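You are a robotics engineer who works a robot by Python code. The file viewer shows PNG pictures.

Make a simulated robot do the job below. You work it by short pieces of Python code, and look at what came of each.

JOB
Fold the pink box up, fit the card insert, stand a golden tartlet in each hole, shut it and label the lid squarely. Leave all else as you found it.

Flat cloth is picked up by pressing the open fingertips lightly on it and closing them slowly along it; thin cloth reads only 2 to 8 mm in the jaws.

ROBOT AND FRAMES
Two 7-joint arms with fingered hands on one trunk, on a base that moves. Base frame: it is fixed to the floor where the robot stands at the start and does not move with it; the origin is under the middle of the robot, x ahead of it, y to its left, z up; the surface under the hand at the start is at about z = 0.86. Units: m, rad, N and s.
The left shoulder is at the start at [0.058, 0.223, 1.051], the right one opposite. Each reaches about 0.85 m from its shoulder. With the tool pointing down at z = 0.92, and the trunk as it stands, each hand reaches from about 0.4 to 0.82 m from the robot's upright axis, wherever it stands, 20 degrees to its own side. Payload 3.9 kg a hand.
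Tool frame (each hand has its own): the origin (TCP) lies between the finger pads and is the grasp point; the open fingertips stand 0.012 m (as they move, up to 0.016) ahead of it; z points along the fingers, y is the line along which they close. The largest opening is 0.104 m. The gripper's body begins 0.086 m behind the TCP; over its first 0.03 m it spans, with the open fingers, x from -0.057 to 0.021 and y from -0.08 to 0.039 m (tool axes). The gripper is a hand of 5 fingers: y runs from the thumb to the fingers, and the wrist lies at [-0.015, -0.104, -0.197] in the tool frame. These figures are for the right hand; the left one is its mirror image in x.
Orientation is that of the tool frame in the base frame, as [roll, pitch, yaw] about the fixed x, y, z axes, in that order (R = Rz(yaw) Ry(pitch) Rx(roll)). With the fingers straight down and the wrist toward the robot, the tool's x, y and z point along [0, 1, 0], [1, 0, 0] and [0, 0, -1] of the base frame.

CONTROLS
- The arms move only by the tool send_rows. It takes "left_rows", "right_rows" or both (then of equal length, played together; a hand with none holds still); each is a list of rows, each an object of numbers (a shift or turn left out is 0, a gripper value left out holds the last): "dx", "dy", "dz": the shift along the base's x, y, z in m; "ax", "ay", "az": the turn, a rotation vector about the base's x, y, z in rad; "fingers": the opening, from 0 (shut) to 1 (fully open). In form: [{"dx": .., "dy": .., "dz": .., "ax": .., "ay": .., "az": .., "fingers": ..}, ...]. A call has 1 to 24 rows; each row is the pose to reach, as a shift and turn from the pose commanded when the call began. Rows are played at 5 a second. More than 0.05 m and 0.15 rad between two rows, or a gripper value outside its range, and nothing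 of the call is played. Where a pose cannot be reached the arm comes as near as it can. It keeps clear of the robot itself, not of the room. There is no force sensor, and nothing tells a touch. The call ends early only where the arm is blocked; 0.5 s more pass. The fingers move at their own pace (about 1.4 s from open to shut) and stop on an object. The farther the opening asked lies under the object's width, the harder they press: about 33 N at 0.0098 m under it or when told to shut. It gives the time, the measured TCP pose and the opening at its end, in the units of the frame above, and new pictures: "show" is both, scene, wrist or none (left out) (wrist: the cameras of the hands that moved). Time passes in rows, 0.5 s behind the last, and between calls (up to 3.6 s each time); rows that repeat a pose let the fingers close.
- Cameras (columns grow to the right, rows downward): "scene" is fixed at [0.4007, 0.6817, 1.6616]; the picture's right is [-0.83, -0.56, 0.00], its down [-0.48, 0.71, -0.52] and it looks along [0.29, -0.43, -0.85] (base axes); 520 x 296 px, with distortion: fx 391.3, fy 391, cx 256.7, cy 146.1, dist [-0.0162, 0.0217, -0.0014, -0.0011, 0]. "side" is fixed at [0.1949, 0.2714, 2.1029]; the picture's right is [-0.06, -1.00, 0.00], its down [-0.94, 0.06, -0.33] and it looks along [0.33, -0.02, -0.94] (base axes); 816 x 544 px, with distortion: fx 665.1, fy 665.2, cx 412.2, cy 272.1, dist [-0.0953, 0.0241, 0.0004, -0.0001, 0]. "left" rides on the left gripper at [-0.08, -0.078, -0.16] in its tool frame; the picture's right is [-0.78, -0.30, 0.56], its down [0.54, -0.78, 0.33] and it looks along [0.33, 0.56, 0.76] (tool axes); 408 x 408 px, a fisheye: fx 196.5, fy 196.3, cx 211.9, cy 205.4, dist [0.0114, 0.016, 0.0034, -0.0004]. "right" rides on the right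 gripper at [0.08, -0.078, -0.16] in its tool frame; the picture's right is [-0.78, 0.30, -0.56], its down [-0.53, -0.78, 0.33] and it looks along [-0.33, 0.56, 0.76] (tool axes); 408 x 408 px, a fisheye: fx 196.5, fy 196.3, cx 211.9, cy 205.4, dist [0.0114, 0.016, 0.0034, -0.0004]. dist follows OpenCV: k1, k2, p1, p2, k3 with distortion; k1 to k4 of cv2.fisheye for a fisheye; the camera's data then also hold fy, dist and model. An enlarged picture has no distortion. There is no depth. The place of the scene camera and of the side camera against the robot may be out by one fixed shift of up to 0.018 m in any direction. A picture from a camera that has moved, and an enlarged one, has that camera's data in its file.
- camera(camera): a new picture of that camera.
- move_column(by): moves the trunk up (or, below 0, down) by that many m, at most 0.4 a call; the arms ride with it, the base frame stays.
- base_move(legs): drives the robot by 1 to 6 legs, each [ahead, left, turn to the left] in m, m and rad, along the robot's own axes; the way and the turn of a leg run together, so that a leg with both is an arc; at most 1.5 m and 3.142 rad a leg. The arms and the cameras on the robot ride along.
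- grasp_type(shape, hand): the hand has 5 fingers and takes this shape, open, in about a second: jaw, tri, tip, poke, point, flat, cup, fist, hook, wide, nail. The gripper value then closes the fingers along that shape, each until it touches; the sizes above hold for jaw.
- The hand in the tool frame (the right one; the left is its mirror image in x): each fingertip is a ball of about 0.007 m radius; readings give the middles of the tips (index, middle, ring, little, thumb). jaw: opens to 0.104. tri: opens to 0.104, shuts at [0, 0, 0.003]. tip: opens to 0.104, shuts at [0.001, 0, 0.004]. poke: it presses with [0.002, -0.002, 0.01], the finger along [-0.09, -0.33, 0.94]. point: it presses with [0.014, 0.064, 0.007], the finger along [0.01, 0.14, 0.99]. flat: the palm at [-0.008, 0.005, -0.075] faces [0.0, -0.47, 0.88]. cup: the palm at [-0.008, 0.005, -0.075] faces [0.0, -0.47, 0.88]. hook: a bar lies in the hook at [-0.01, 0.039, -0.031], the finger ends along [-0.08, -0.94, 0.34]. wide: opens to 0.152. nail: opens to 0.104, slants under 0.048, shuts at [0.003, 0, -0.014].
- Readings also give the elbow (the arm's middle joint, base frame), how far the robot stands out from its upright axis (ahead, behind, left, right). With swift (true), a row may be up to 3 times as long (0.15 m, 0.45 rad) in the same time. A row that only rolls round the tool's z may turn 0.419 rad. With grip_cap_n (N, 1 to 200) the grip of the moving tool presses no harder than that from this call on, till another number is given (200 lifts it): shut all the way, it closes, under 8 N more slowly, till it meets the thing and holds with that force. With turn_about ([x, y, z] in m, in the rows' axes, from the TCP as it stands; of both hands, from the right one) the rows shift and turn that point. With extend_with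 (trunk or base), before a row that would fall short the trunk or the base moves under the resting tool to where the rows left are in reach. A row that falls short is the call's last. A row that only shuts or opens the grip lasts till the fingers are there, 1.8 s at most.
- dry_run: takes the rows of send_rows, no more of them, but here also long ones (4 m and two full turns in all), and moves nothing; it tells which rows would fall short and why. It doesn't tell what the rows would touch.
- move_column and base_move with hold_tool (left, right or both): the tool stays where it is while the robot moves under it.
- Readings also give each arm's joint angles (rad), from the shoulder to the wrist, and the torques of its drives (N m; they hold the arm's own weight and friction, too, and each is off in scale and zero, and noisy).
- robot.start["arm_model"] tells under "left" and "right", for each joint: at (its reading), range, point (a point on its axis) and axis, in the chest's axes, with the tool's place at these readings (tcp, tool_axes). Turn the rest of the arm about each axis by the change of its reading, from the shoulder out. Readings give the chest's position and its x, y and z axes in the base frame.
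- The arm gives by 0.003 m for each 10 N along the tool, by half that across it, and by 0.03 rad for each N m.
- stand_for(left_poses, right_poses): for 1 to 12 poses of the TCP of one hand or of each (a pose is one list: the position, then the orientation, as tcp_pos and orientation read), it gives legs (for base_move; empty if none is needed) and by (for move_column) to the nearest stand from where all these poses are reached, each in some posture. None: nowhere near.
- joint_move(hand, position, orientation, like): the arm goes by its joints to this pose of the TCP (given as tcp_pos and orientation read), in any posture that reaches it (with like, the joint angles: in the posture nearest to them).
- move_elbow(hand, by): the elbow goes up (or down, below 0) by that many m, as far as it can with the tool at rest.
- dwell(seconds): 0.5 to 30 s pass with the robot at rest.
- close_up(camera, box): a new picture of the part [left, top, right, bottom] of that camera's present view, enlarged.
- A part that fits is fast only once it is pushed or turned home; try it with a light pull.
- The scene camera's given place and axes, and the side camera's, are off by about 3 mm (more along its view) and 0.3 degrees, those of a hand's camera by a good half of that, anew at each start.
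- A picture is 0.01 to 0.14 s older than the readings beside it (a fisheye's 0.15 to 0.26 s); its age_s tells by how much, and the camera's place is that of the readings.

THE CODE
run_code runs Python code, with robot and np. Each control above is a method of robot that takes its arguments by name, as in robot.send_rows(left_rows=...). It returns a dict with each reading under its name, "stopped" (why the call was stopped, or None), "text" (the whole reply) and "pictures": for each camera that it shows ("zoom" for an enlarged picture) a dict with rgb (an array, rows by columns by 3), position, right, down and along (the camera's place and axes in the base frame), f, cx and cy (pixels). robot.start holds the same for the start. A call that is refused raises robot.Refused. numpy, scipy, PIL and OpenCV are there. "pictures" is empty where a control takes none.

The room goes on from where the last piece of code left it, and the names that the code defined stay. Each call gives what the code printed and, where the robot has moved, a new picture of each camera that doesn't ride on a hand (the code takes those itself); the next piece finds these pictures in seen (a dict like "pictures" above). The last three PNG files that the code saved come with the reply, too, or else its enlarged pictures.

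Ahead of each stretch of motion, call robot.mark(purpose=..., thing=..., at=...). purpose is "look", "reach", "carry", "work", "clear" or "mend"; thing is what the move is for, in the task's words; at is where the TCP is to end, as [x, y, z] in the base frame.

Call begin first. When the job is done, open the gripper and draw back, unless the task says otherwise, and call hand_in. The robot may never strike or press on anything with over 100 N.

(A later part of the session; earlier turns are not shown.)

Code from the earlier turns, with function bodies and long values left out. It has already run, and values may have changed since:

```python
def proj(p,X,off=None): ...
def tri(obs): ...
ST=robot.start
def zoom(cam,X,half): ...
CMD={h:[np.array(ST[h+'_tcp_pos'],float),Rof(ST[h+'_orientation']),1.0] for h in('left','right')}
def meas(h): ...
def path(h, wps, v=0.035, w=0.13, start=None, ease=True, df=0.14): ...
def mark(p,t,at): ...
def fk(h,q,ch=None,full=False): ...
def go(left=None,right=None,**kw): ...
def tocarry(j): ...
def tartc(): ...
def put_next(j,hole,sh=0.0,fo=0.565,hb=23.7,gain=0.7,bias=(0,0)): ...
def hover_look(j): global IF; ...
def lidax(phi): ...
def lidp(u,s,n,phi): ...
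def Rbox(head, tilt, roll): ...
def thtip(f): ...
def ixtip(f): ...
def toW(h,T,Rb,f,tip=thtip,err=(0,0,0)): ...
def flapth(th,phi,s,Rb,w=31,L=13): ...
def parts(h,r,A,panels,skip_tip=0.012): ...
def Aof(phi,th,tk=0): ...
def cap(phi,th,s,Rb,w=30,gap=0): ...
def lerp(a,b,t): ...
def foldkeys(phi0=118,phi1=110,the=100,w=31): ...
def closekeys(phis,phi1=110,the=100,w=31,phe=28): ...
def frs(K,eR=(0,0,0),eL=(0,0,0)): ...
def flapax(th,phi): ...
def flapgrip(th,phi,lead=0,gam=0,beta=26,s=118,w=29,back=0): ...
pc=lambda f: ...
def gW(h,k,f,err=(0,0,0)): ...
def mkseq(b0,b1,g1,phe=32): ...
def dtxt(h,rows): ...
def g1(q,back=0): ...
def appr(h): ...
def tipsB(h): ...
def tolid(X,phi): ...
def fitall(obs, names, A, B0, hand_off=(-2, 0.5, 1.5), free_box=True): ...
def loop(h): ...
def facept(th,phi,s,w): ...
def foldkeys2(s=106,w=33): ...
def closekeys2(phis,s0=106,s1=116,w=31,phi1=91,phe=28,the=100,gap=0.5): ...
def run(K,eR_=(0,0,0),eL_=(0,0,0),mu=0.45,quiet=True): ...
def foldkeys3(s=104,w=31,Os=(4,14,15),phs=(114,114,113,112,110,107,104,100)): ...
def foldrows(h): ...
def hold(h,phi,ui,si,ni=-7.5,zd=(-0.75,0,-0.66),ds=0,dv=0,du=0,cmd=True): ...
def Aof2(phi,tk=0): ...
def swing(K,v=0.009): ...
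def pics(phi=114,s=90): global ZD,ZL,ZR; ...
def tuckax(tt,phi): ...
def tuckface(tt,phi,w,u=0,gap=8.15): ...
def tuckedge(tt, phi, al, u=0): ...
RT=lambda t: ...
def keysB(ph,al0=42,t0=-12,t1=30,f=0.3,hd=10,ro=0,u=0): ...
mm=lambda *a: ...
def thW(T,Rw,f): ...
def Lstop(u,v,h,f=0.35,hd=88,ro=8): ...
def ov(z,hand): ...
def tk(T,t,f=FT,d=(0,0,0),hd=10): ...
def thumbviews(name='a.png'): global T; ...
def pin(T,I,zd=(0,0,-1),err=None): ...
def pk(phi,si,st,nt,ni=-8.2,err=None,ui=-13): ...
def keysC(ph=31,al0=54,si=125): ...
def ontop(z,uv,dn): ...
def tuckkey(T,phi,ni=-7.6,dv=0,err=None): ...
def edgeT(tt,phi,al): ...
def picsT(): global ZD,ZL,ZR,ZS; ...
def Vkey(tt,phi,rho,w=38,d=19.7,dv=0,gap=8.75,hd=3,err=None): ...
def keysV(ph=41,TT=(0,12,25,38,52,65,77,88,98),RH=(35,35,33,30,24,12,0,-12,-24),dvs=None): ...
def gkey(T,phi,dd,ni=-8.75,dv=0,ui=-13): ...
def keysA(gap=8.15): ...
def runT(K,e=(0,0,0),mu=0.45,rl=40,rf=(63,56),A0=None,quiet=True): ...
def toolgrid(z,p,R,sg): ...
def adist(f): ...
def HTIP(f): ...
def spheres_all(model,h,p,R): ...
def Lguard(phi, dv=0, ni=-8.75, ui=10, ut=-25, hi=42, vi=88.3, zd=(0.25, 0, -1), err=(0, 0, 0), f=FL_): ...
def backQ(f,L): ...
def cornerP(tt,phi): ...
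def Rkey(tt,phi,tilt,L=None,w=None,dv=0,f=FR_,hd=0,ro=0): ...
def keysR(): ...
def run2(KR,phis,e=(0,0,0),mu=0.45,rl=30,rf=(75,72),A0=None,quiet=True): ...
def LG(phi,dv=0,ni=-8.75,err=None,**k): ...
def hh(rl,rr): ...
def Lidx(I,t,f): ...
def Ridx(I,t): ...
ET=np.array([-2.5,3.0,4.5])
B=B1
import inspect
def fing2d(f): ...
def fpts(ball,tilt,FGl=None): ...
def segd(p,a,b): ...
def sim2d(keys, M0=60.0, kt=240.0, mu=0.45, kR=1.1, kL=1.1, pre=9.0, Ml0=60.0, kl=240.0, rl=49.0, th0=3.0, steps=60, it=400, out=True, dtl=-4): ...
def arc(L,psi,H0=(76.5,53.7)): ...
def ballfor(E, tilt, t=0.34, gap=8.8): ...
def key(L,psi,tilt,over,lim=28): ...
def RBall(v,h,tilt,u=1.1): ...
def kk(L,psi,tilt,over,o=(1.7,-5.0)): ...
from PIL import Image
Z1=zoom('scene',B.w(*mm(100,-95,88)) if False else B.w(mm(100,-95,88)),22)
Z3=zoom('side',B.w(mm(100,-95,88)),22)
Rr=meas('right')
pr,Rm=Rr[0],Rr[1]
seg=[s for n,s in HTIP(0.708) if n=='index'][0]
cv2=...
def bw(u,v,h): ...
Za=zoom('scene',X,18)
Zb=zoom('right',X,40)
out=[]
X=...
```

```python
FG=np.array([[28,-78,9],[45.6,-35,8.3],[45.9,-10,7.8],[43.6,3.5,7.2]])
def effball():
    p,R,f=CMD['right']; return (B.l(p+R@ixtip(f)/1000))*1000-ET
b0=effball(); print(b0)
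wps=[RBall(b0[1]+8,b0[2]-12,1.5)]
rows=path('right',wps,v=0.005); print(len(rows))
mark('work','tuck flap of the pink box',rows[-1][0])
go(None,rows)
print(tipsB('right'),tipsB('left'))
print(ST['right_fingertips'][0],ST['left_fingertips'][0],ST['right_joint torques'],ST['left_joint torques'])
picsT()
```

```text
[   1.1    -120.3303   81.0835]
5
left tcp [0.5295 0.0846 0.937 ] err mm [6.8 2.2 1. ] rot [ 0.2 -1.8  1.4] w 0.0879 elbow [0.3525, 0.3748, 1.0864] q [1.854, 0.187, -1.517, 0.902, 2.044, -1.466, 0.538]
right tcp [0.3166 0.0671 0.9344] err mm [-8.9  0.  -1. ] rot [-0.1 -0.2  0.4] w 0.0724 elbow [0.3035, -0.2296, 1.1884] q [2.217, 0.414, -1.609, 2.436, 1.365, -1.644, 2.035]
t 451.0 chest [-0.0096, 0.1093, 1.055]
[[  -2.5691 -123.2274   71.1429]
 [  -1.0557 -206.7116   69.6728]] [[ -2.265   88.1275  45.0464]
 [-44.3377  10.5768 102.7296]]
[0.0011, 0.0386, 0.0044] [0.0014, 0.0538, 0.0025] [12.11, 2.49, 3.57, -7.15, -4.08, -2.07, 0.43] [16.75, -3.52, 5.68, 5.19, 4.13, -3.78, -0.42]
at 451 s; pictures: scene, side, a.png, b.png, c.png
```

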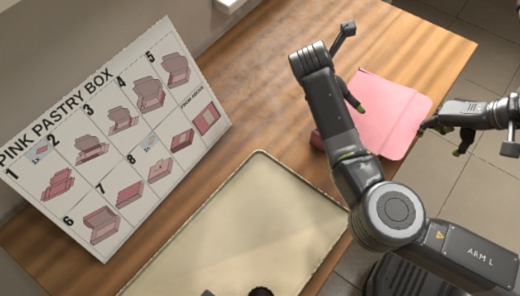

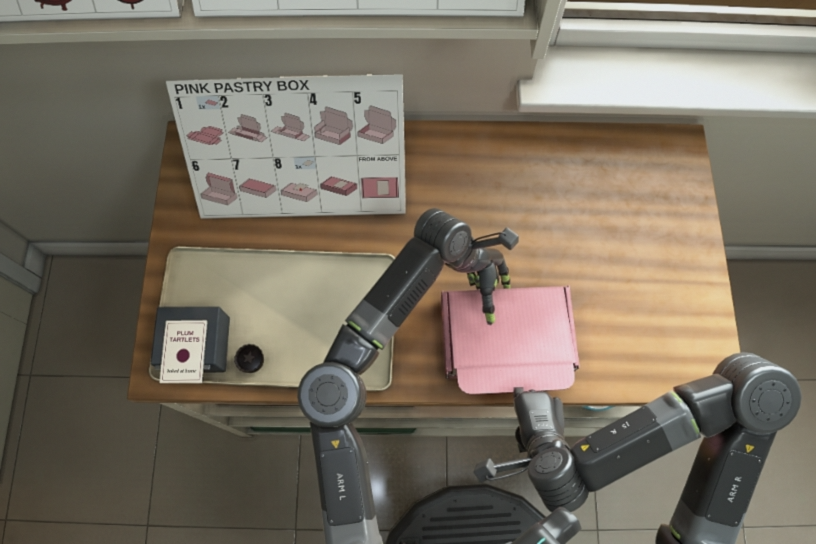

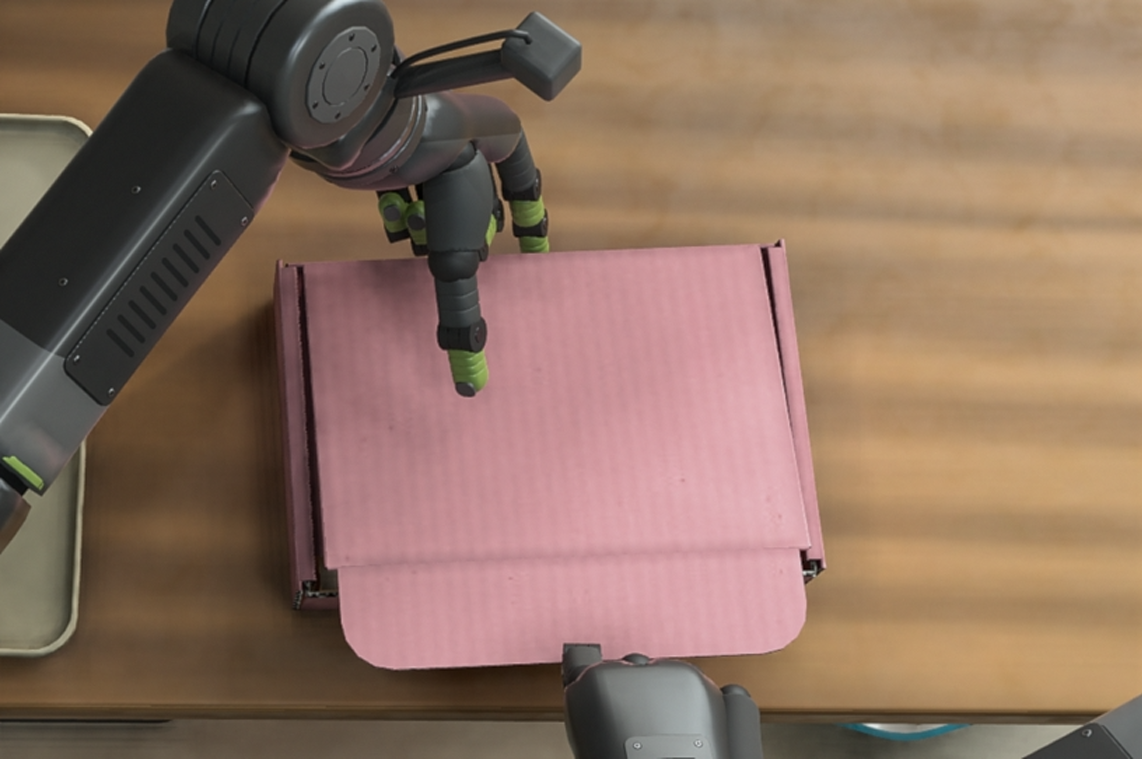

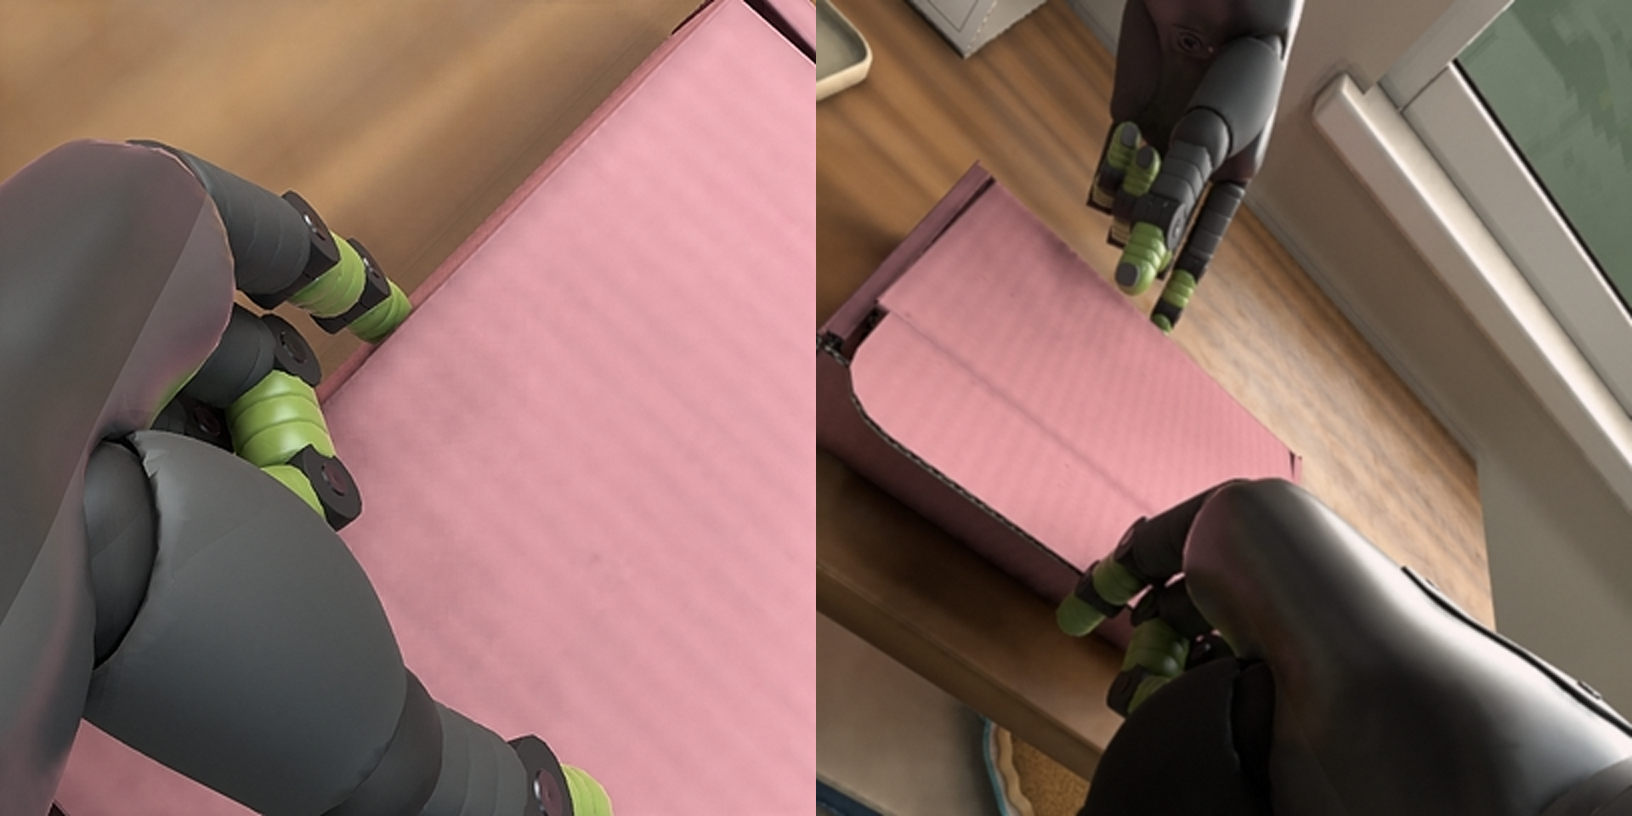

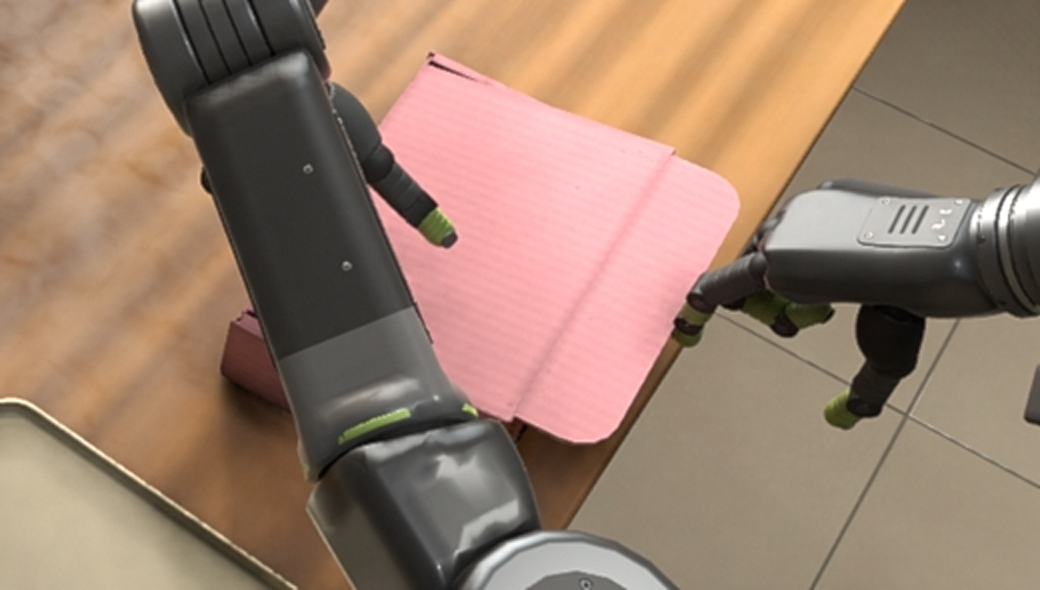

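```python
def cornerz(X,hs=22):
    global Z1,Z3
    Z1=zoom('scene',X,hs); Z3=zoom('side',X,hs)
    ims=[np.array(Image.fromarray(z['rgb']).resize((800,int(800*z['rgb'].shape[0]/z['rgb'].shape[1])),Image.BICUBIC)) for z in (Z1,Z3)]
    print([i.shape for i in ims]); Image.fromarray(np.vstack(ims)).save('a.png')
def cornert(pts,off=453):
    Q=[]
    for a,b in pts:
        X,e_=tri([(Z1,np.array(a)*520/800),(Z3,(np.array(b)-[0,off])*816/800)]); Q.append(B.l(X)*1000); print(np.round(Q[-1],1),np.round(e_[0]*1000,1))
    return np.array(Q)
cornerz(bw(-100,-92,78))
```

```text
[(453, 800, 3), (531, 800, 3)]
at 451 s; pictures: a.png
```

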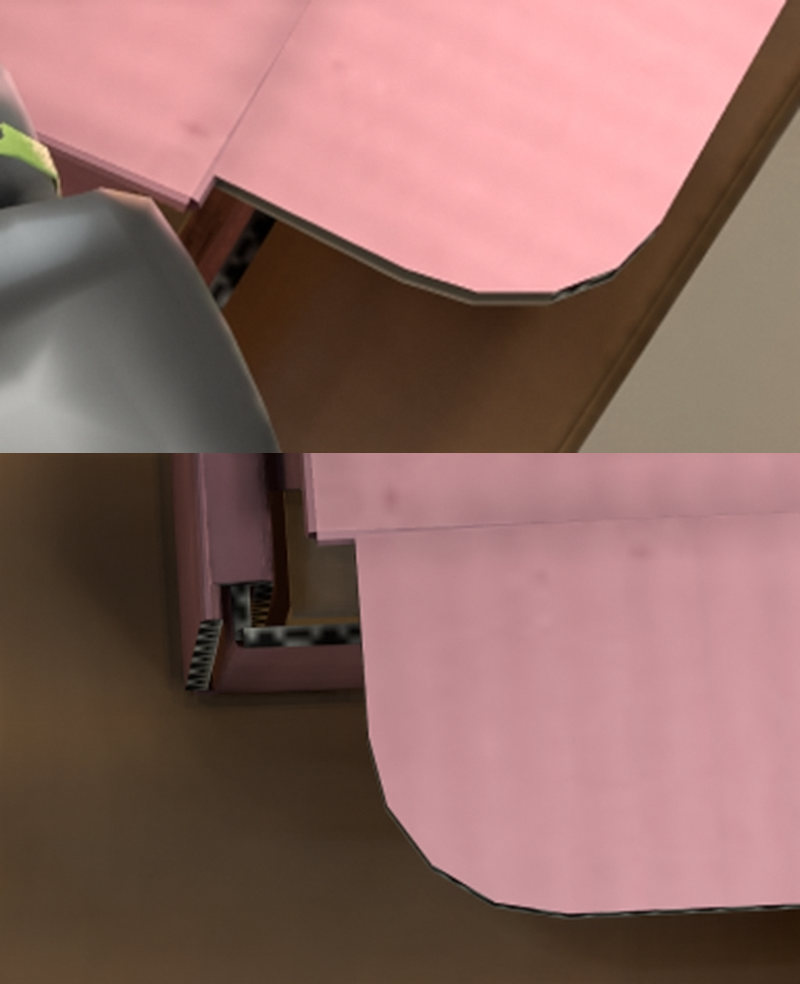

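```python
Q=cornert([((217,177),(356,539)),((405,268),(369,736)),((476,292),(387,805)),((553,292),(432,865)),((617,268),(497,903)),((661,221),(572,913)),((190,200),(317,533))])
print('tuck slope',np.degrees(np.arctan(-np.polyfit(Q[:6,1],Q[:6,2],1)[0])),'lid',np.degrees(np.arctan2(Q[0,2]-54.8,82-Q[0,1])))
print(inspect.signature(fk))
```

```text
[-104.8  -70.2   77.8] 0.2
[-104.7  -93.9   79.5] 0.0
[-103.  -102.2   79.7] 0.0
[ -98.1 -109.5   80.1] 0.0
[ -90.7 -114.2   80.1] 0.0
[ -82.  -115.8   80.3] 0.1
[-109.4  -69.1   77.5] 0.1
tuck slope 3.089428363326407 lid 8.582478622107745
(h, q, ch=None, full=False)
at 451 s; pictures: none, as the robot has not moved
```

```python
print(effball())
wps=[RBall(-119,60,1.5),RBall(-122.5,47,1.5),RBall(-120,33,1.5)]
rows=path('right',wps,v=0.007); print(len(rows))
mark('work','tuck flap of the pink box',rows[-1][0])
go(None,rows)
print(tipsB('right'),tipsB('left'))
print(ST['right_fingertips'][0],ST['left_fingertips'][0],ST['right_joint torques'],ST['left_joint torques'])
picsT()
```

```text
[   1.1    -112.3303   69.0835]
7
left tcp [0.5303 0.0842 0.937 ] err mm [7.6 1.8 1. ] rot [-0.  -1.8  1.6] w 0.0875 elbow [0.35, 0.3746, 1.0853] q [1.852, 0.188, -1.517, 0.904, 2.042, -1.463, 0.538]
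right tcp [0.3092 0.0671 0.8986] err mm [-8.7 -0.2 -0.8] rot [-0.1  0.   0.3] w 0.0755 elbow [0.3157, -0.2125, 1.1742] q [2.154, 0.37, -1.698, 2.482, 1.257, -1.641, 2.133]
t 452.9 chest [-0.01, 0.1094, 1.0558]
[[  -1.2415 -124.8423   35.7375]
 [  -0.9622 -214.1281   34.0517]] [[ -1.6279  85.6668  47.0914]
 [-43.9535  11.3572 102.6874]]
[0.0, 0.0444, 0.004] [-0.0002, 0.0504, 0.0034] [12.89, 2.5, 3.62, -5.83, -3.42, -2.16, 0.41] [15.57, -3.47, 5.11, 5.42, 3.76, -3.84, -0.49]
at 453 s; pictures: scene, side, a.png, b.png, c.png
```

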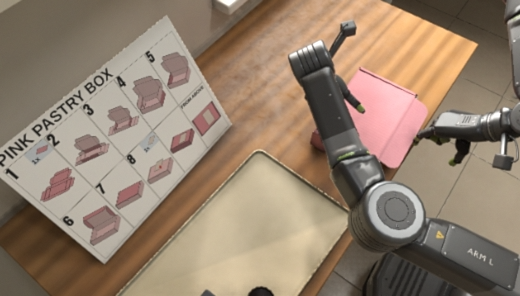

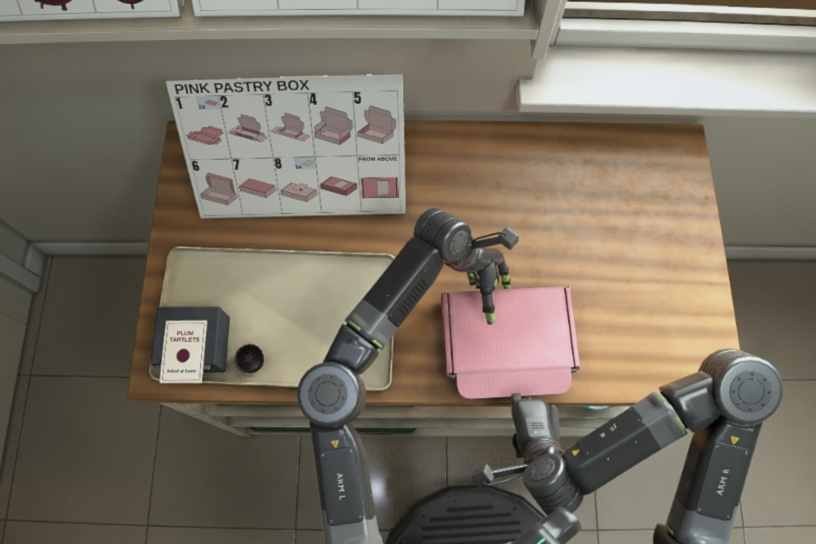

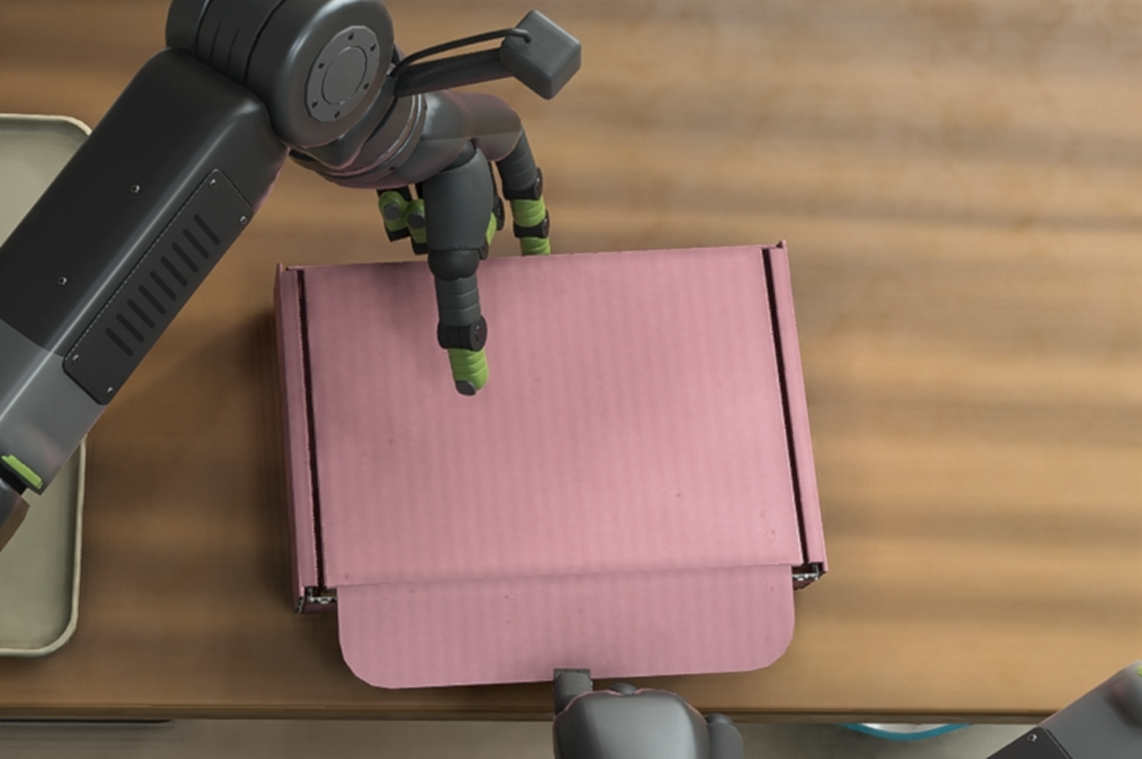

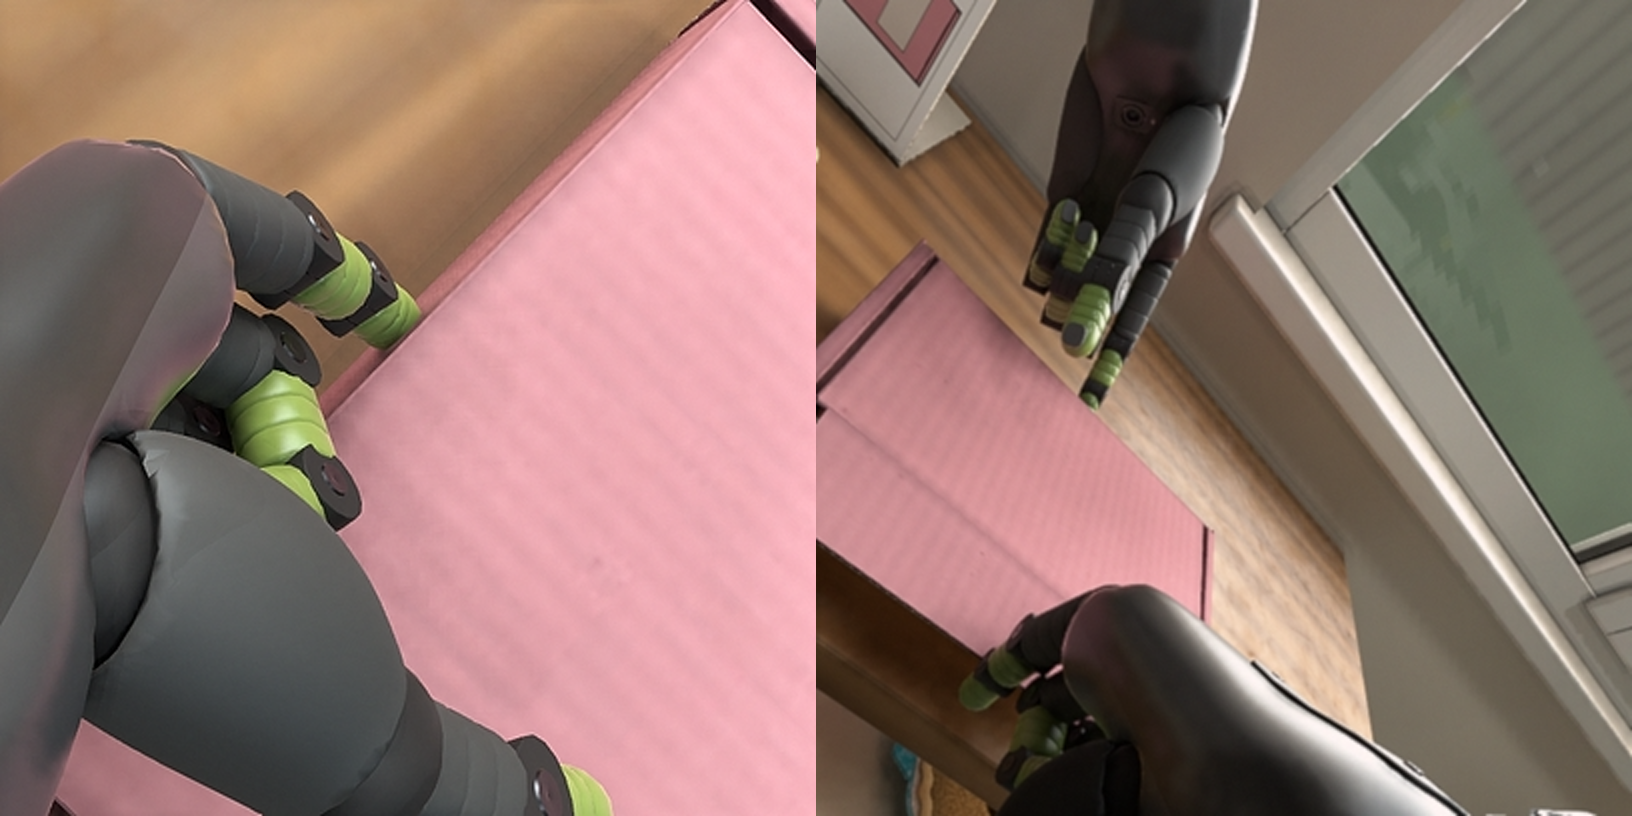

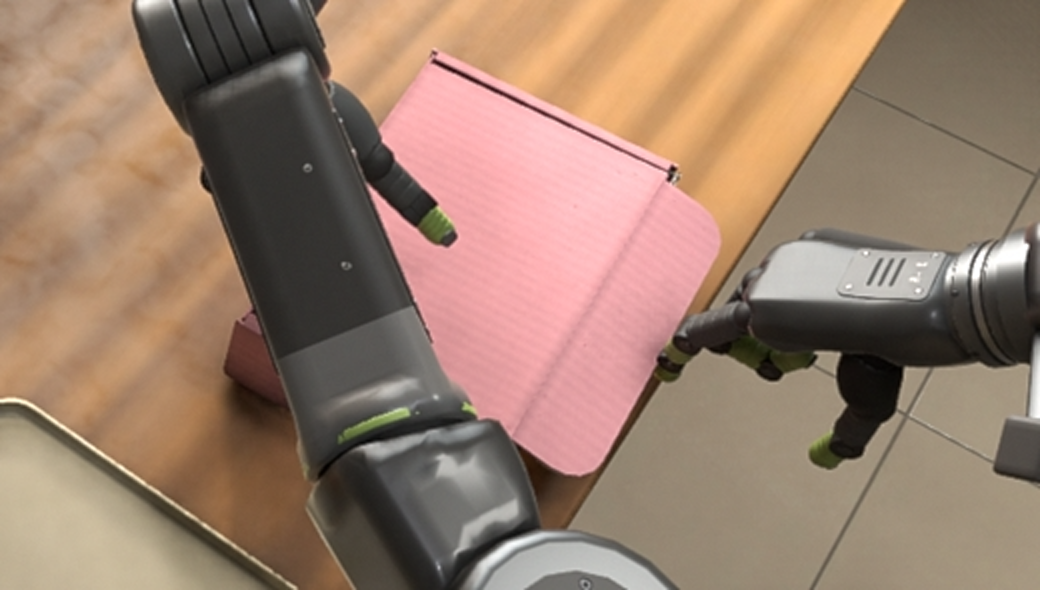

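```python
X=bw(100,-92,52)
Z1=zoom('scene',X,22); Z3=zoom('side',X,22)
ims=[np.array(Image.fromarray(z['rgb']).resize((800,int(800*z['rgb'].shape[0]/z['rgb'].shape[1])),Image.BICUBIC)) for z in (Z1,Z3)]
print([i.shape for i in ims]); Image.fromarray(np.vstack(ims)).save('a.png')
```

```text
[(453, 800, 3), (531, 800, 3)]
at 453 s; pictures: a.png
```

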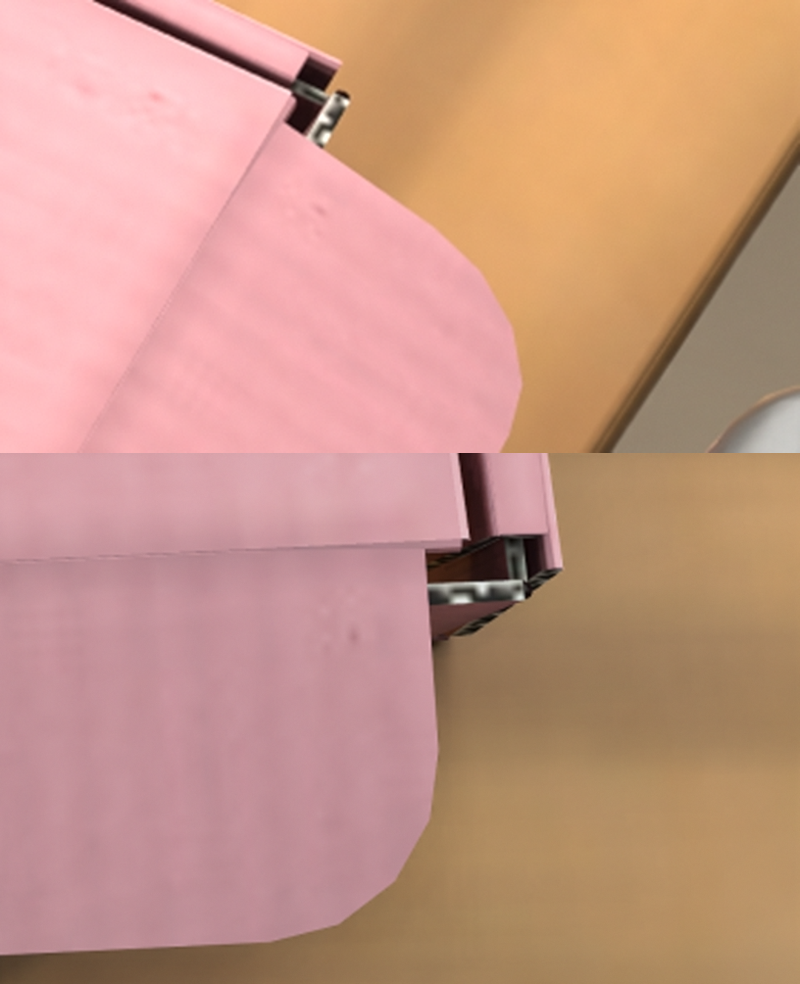

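```python
Q=cornert([((285,123),(426,549)),((434,226),(439,750)),((483,271),(430,819)),((512,326),(395,881)),((522,384),(338,924)),((508,442),(267,942)),((292,92),(459,540)),((342,96),(524,589)),((342,62),(562,568))])
print('tuck slope',np.degrees(np.arctan(-np.polyfit(Q[:6,1],Q[:6,2],1)[0])),'lid',np.degrees(np.arctan2(Q[0,2]-54.8,82-Q[0,1])))
```

```text
[103.2 -71.2  56.6] 0.2
[103.5 -94.5  51. ] 0.1
[ 101.8 -102.7   49.3] 0.1
[  97.3 -109.6   47.1] 0.1
[  90.1 -114.4   45.9] 0.1
[  81.5 -116.3   44.4] 0.2
[107.  -70.2  58.2] 0.1
[115.6 -75.6  52.8] 0.0
[120.3 -73.3  53.6] 0.0
tuck slope -14.457771372290708 lid 0.6698277705441242
at 453 s; pictures: none, as the robot has not moved
```

```python
print(effball())
wps=[RBall(-112,24,5)]
rows=path('right',wps,v=0.005); print(len(rows), dtxt('right',rows))
mark('work','tuck flap of the pink box',rows[-1][0])
go(None,rows)
print(tipsB('right'),tipsB('left'))
print(ST['right_fingertips'][0],ST['left_fingertips'][0],ST['right_joint torques'],ST['left_joint torques'])
picsT()
```

```text
[   1.1 -120.    33. ]
4 every row is in reach
left tcp [0.525  0.0833 0.9368] err mm [2.3 0.9 0.8] rot [ 0.2 -0.8  0.5] w 0.0856 elbow [0.3531, 0.3744, 1.0862] q [1.848, 0.185, -1.515, 0.908, 2.053, -1.478, 0.536]
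right tcp [0.3215 0.0677 0.8868] err mm [-4.3  0.6 -0.9] rot [0.2 0.2 0.2] w 0.0786 elbow [0.3207, -0.2105, 1.1631] q [2.128, 0.354, -1.758, 2.496, 1.14, -1.658, 2.173]
t 454.2 chest [-0.0098, 0.1095, 1.0557]
[[  -1.4795 -102.8681   29.3306]
 [  -1.98   -201.5074   19.6636]] [[ -4.0494  67.182   53.3376]
 [-43.5303   6.9259 103.2857]]
[-0.0006, 0.0542, 0.002] [-0.0019, 0.036, 0.006] [12.9, 1.16, 4.87, -2.91, -1.91, -1.35, 0.28] [17.06, -1.35, 5.43, 1.33, 2.02, -1.31, -0.28]
at 455 s; pictures: scene, side, a.png, b.png, c.png
```

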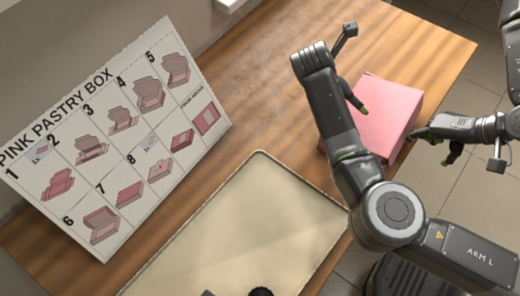

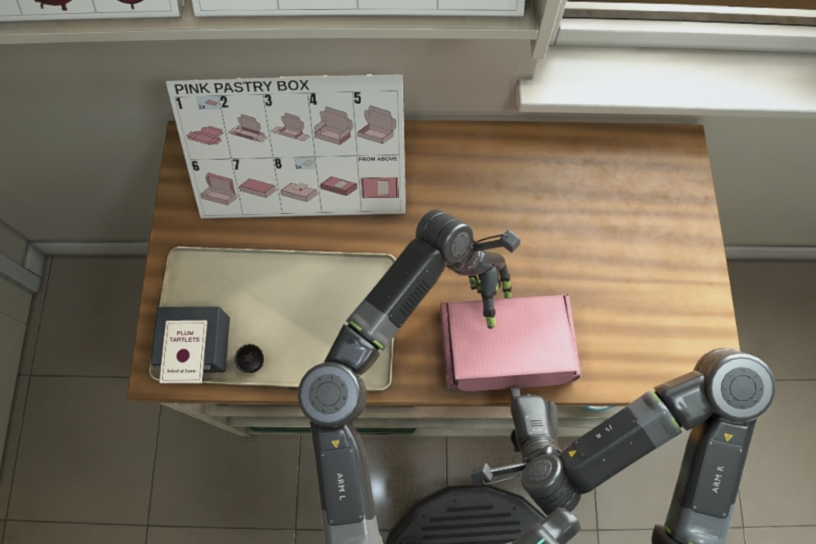

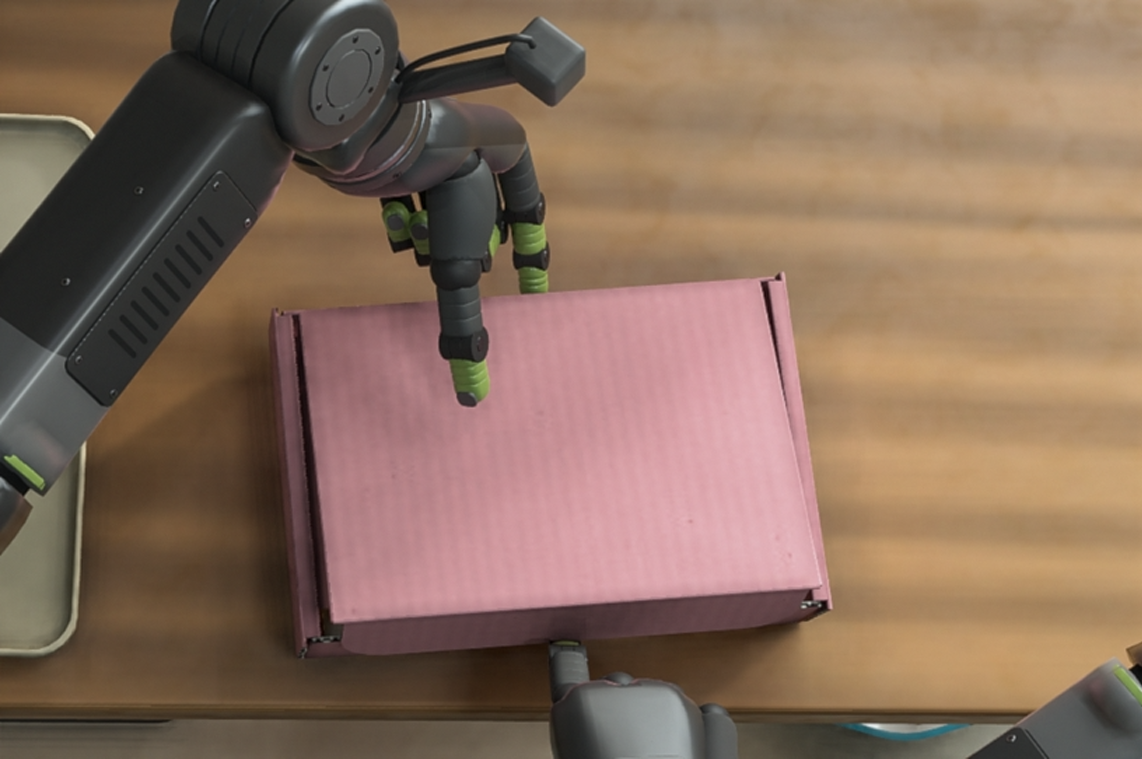

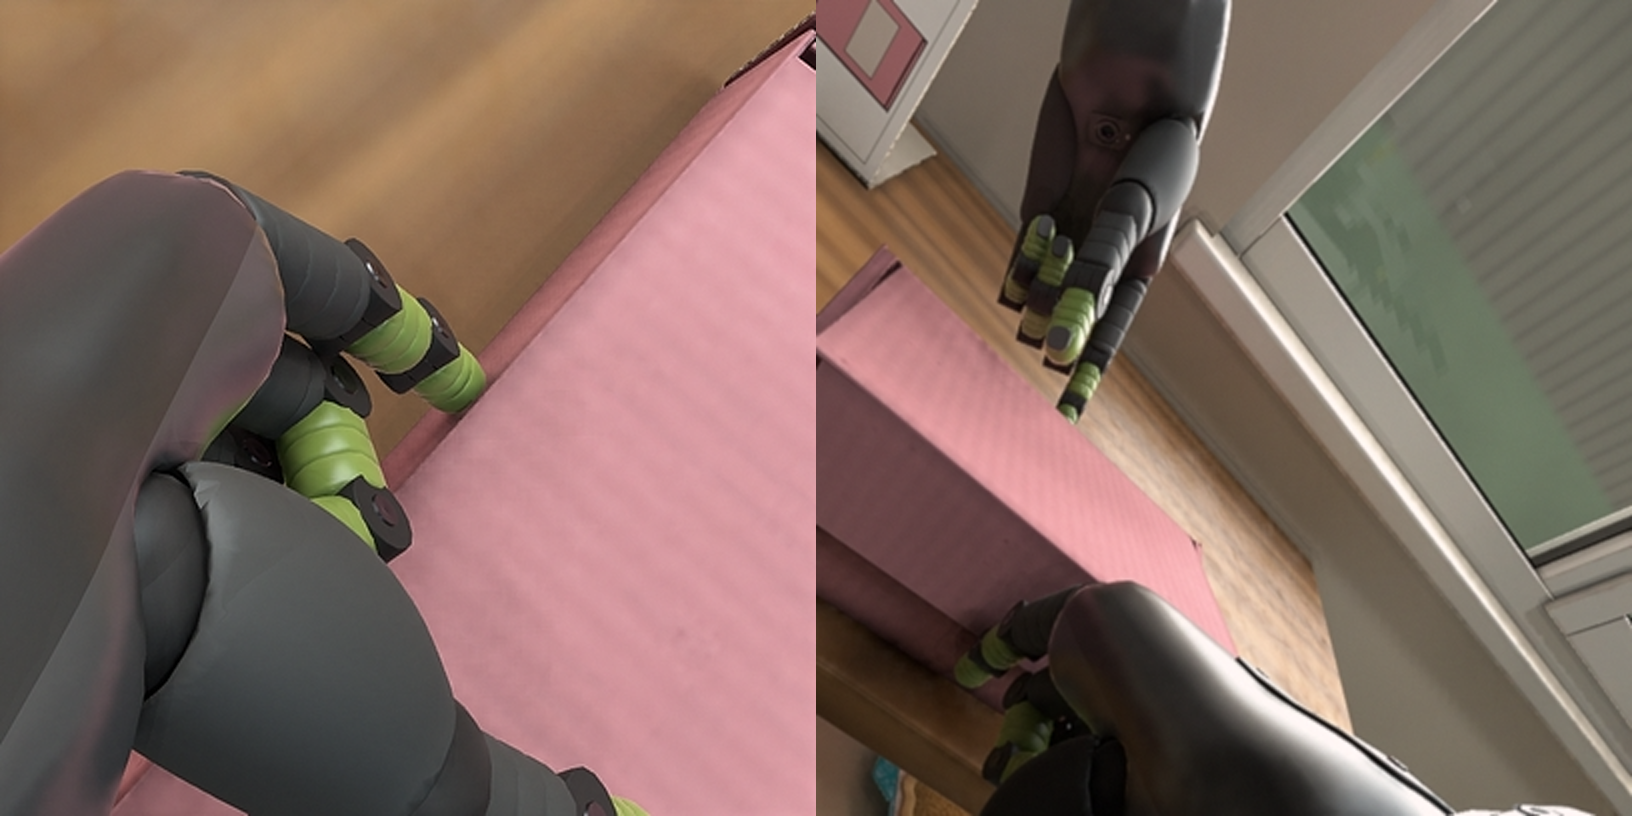

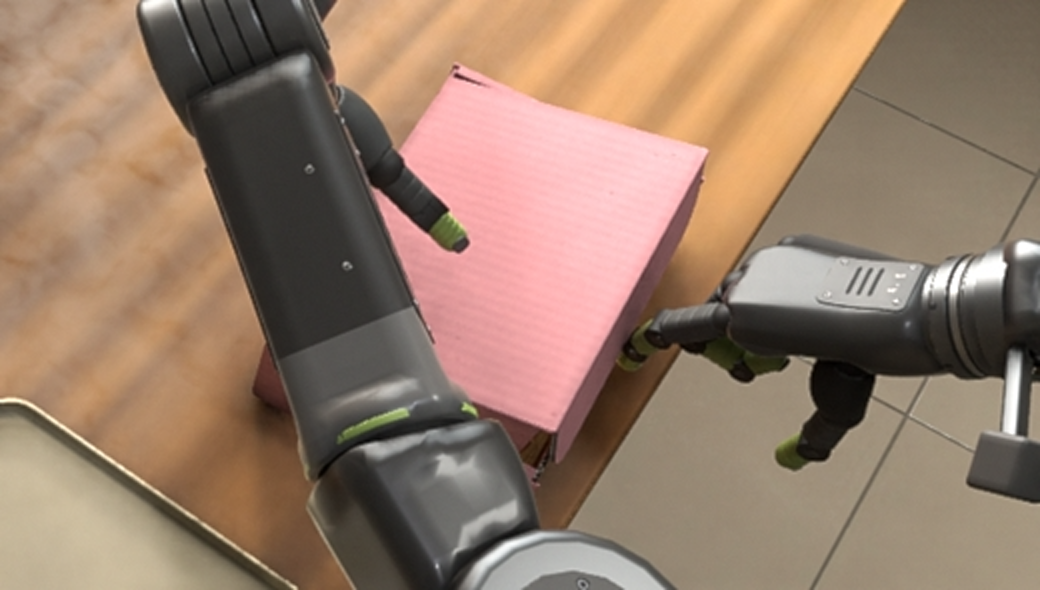

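```python
r=robot.camera(camera='side')
print({k:v for k,v in r.items() if k in('t','right_fingertips','left_fingertips','right_tcp_pos','left_tcp_pos','right_width','left_width','right_joint torques','left_joint torques')})
picsT()
```

```text
{}
at 455 s; pictures: a.png, b.png, c.png
```

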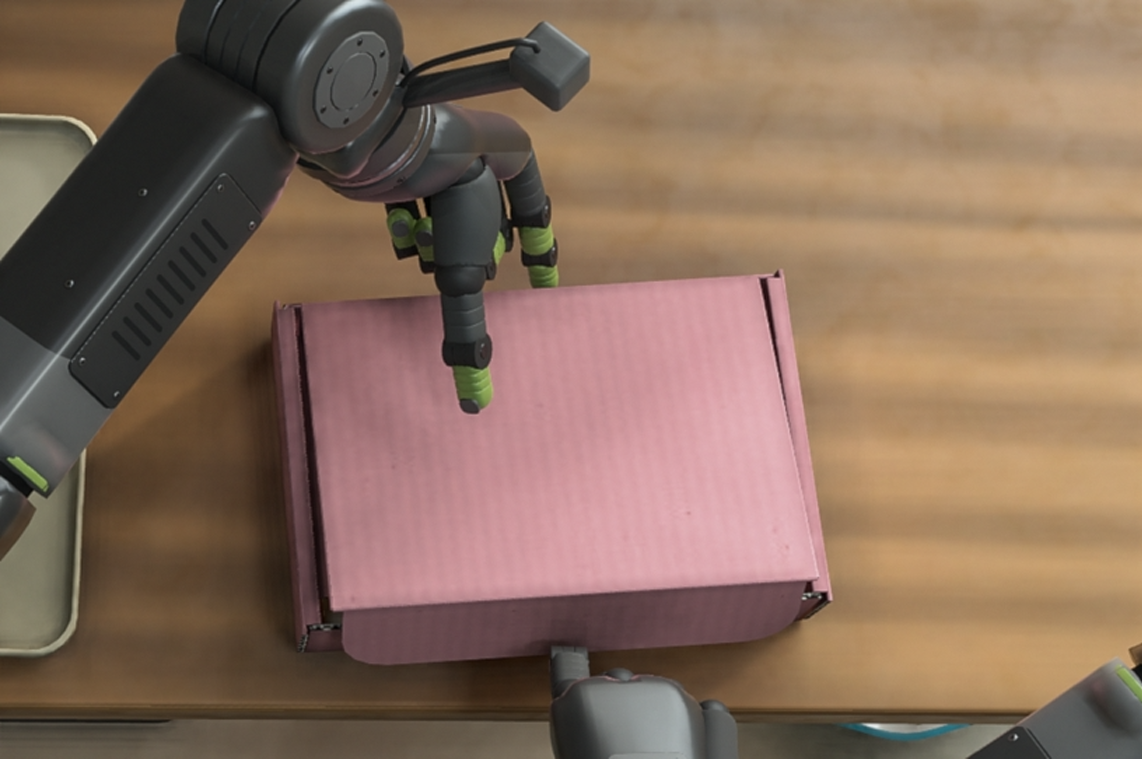

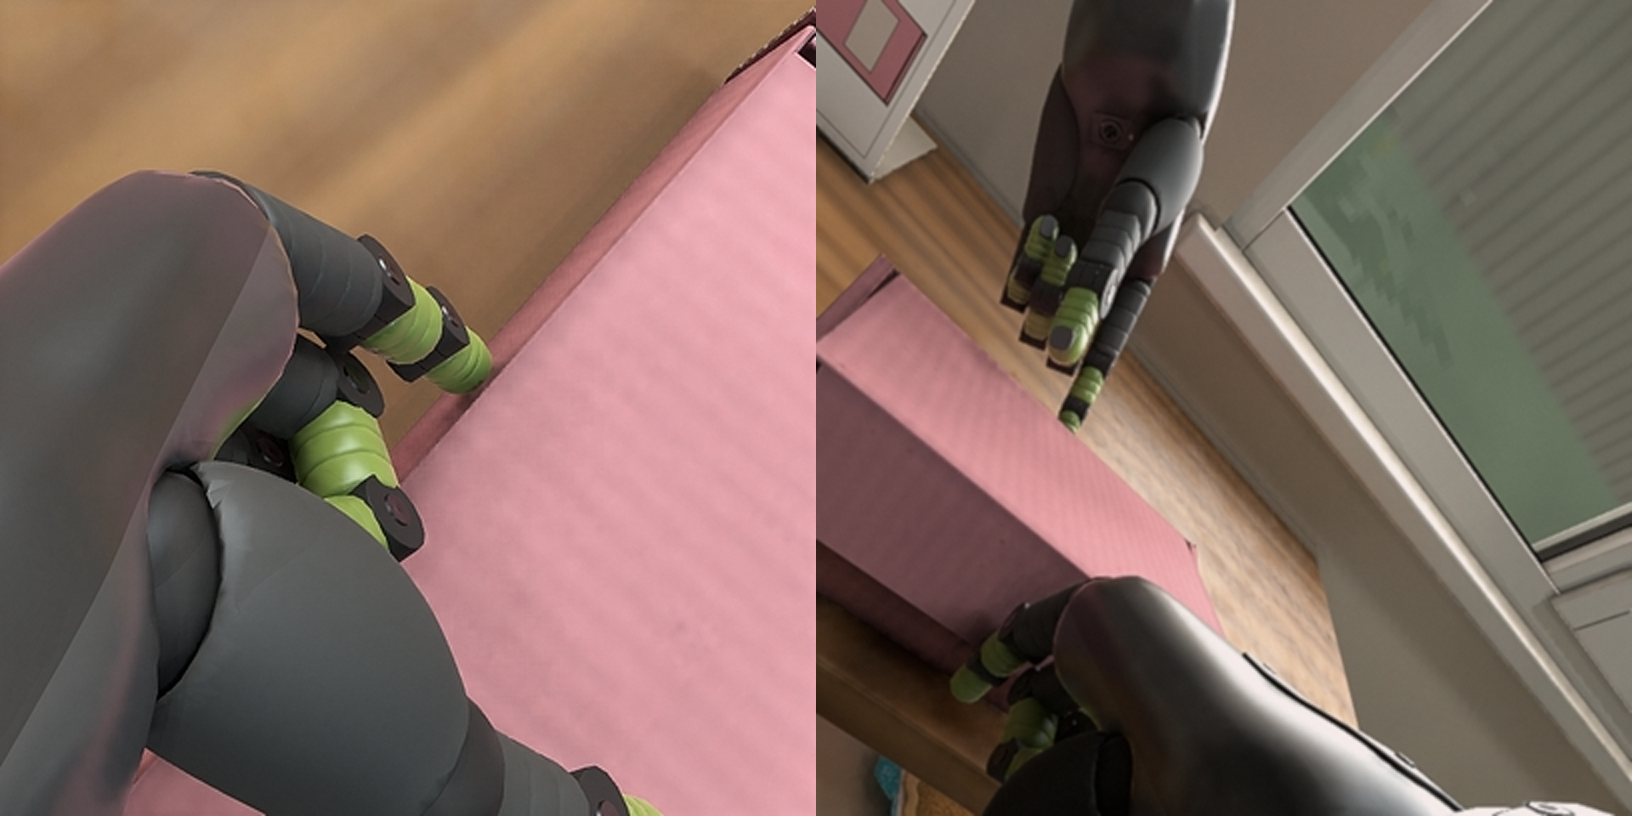

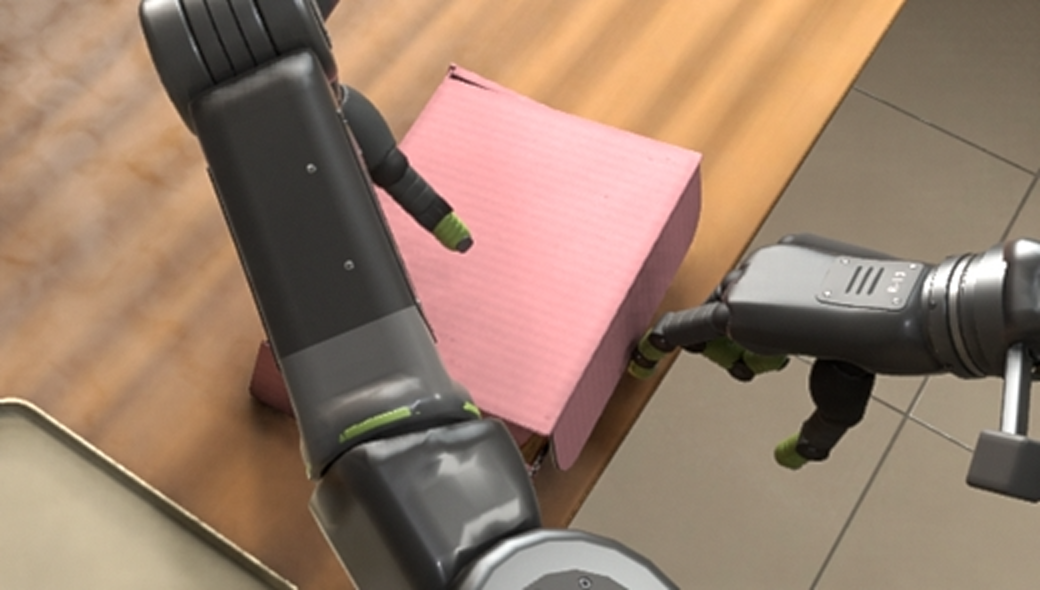

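```python
def pair(X,hs=22,W=700):
    a=zoom('scene',X,hs); b=zoom('side',X,hs)
    ims=[np.array(Image.fromarray(z['rgb']).resize((W,int(W*z['rgb'].shape[0]/z['rgb'].shape[1])),Image.BICUBIC)) for z in (a,b)]
    return a,b,np.vstack(ims),ims[0].shape[0]
PP=[pair(bw(110,-88,62),18,650),pair(bw(110,70,52),18,650),pair(bw(-108,-95,58),18,650)]
print(PP[0][3],PP[0][2].shape)
hmin=min(p[2].shape[0] for p in PP)
Image.fromarray(np.hstack([p[2][:hmin] for p in PP])).save('a.png')
```

```text
368 (799, 650, 3)
at 455 s; pictures: a.png
```

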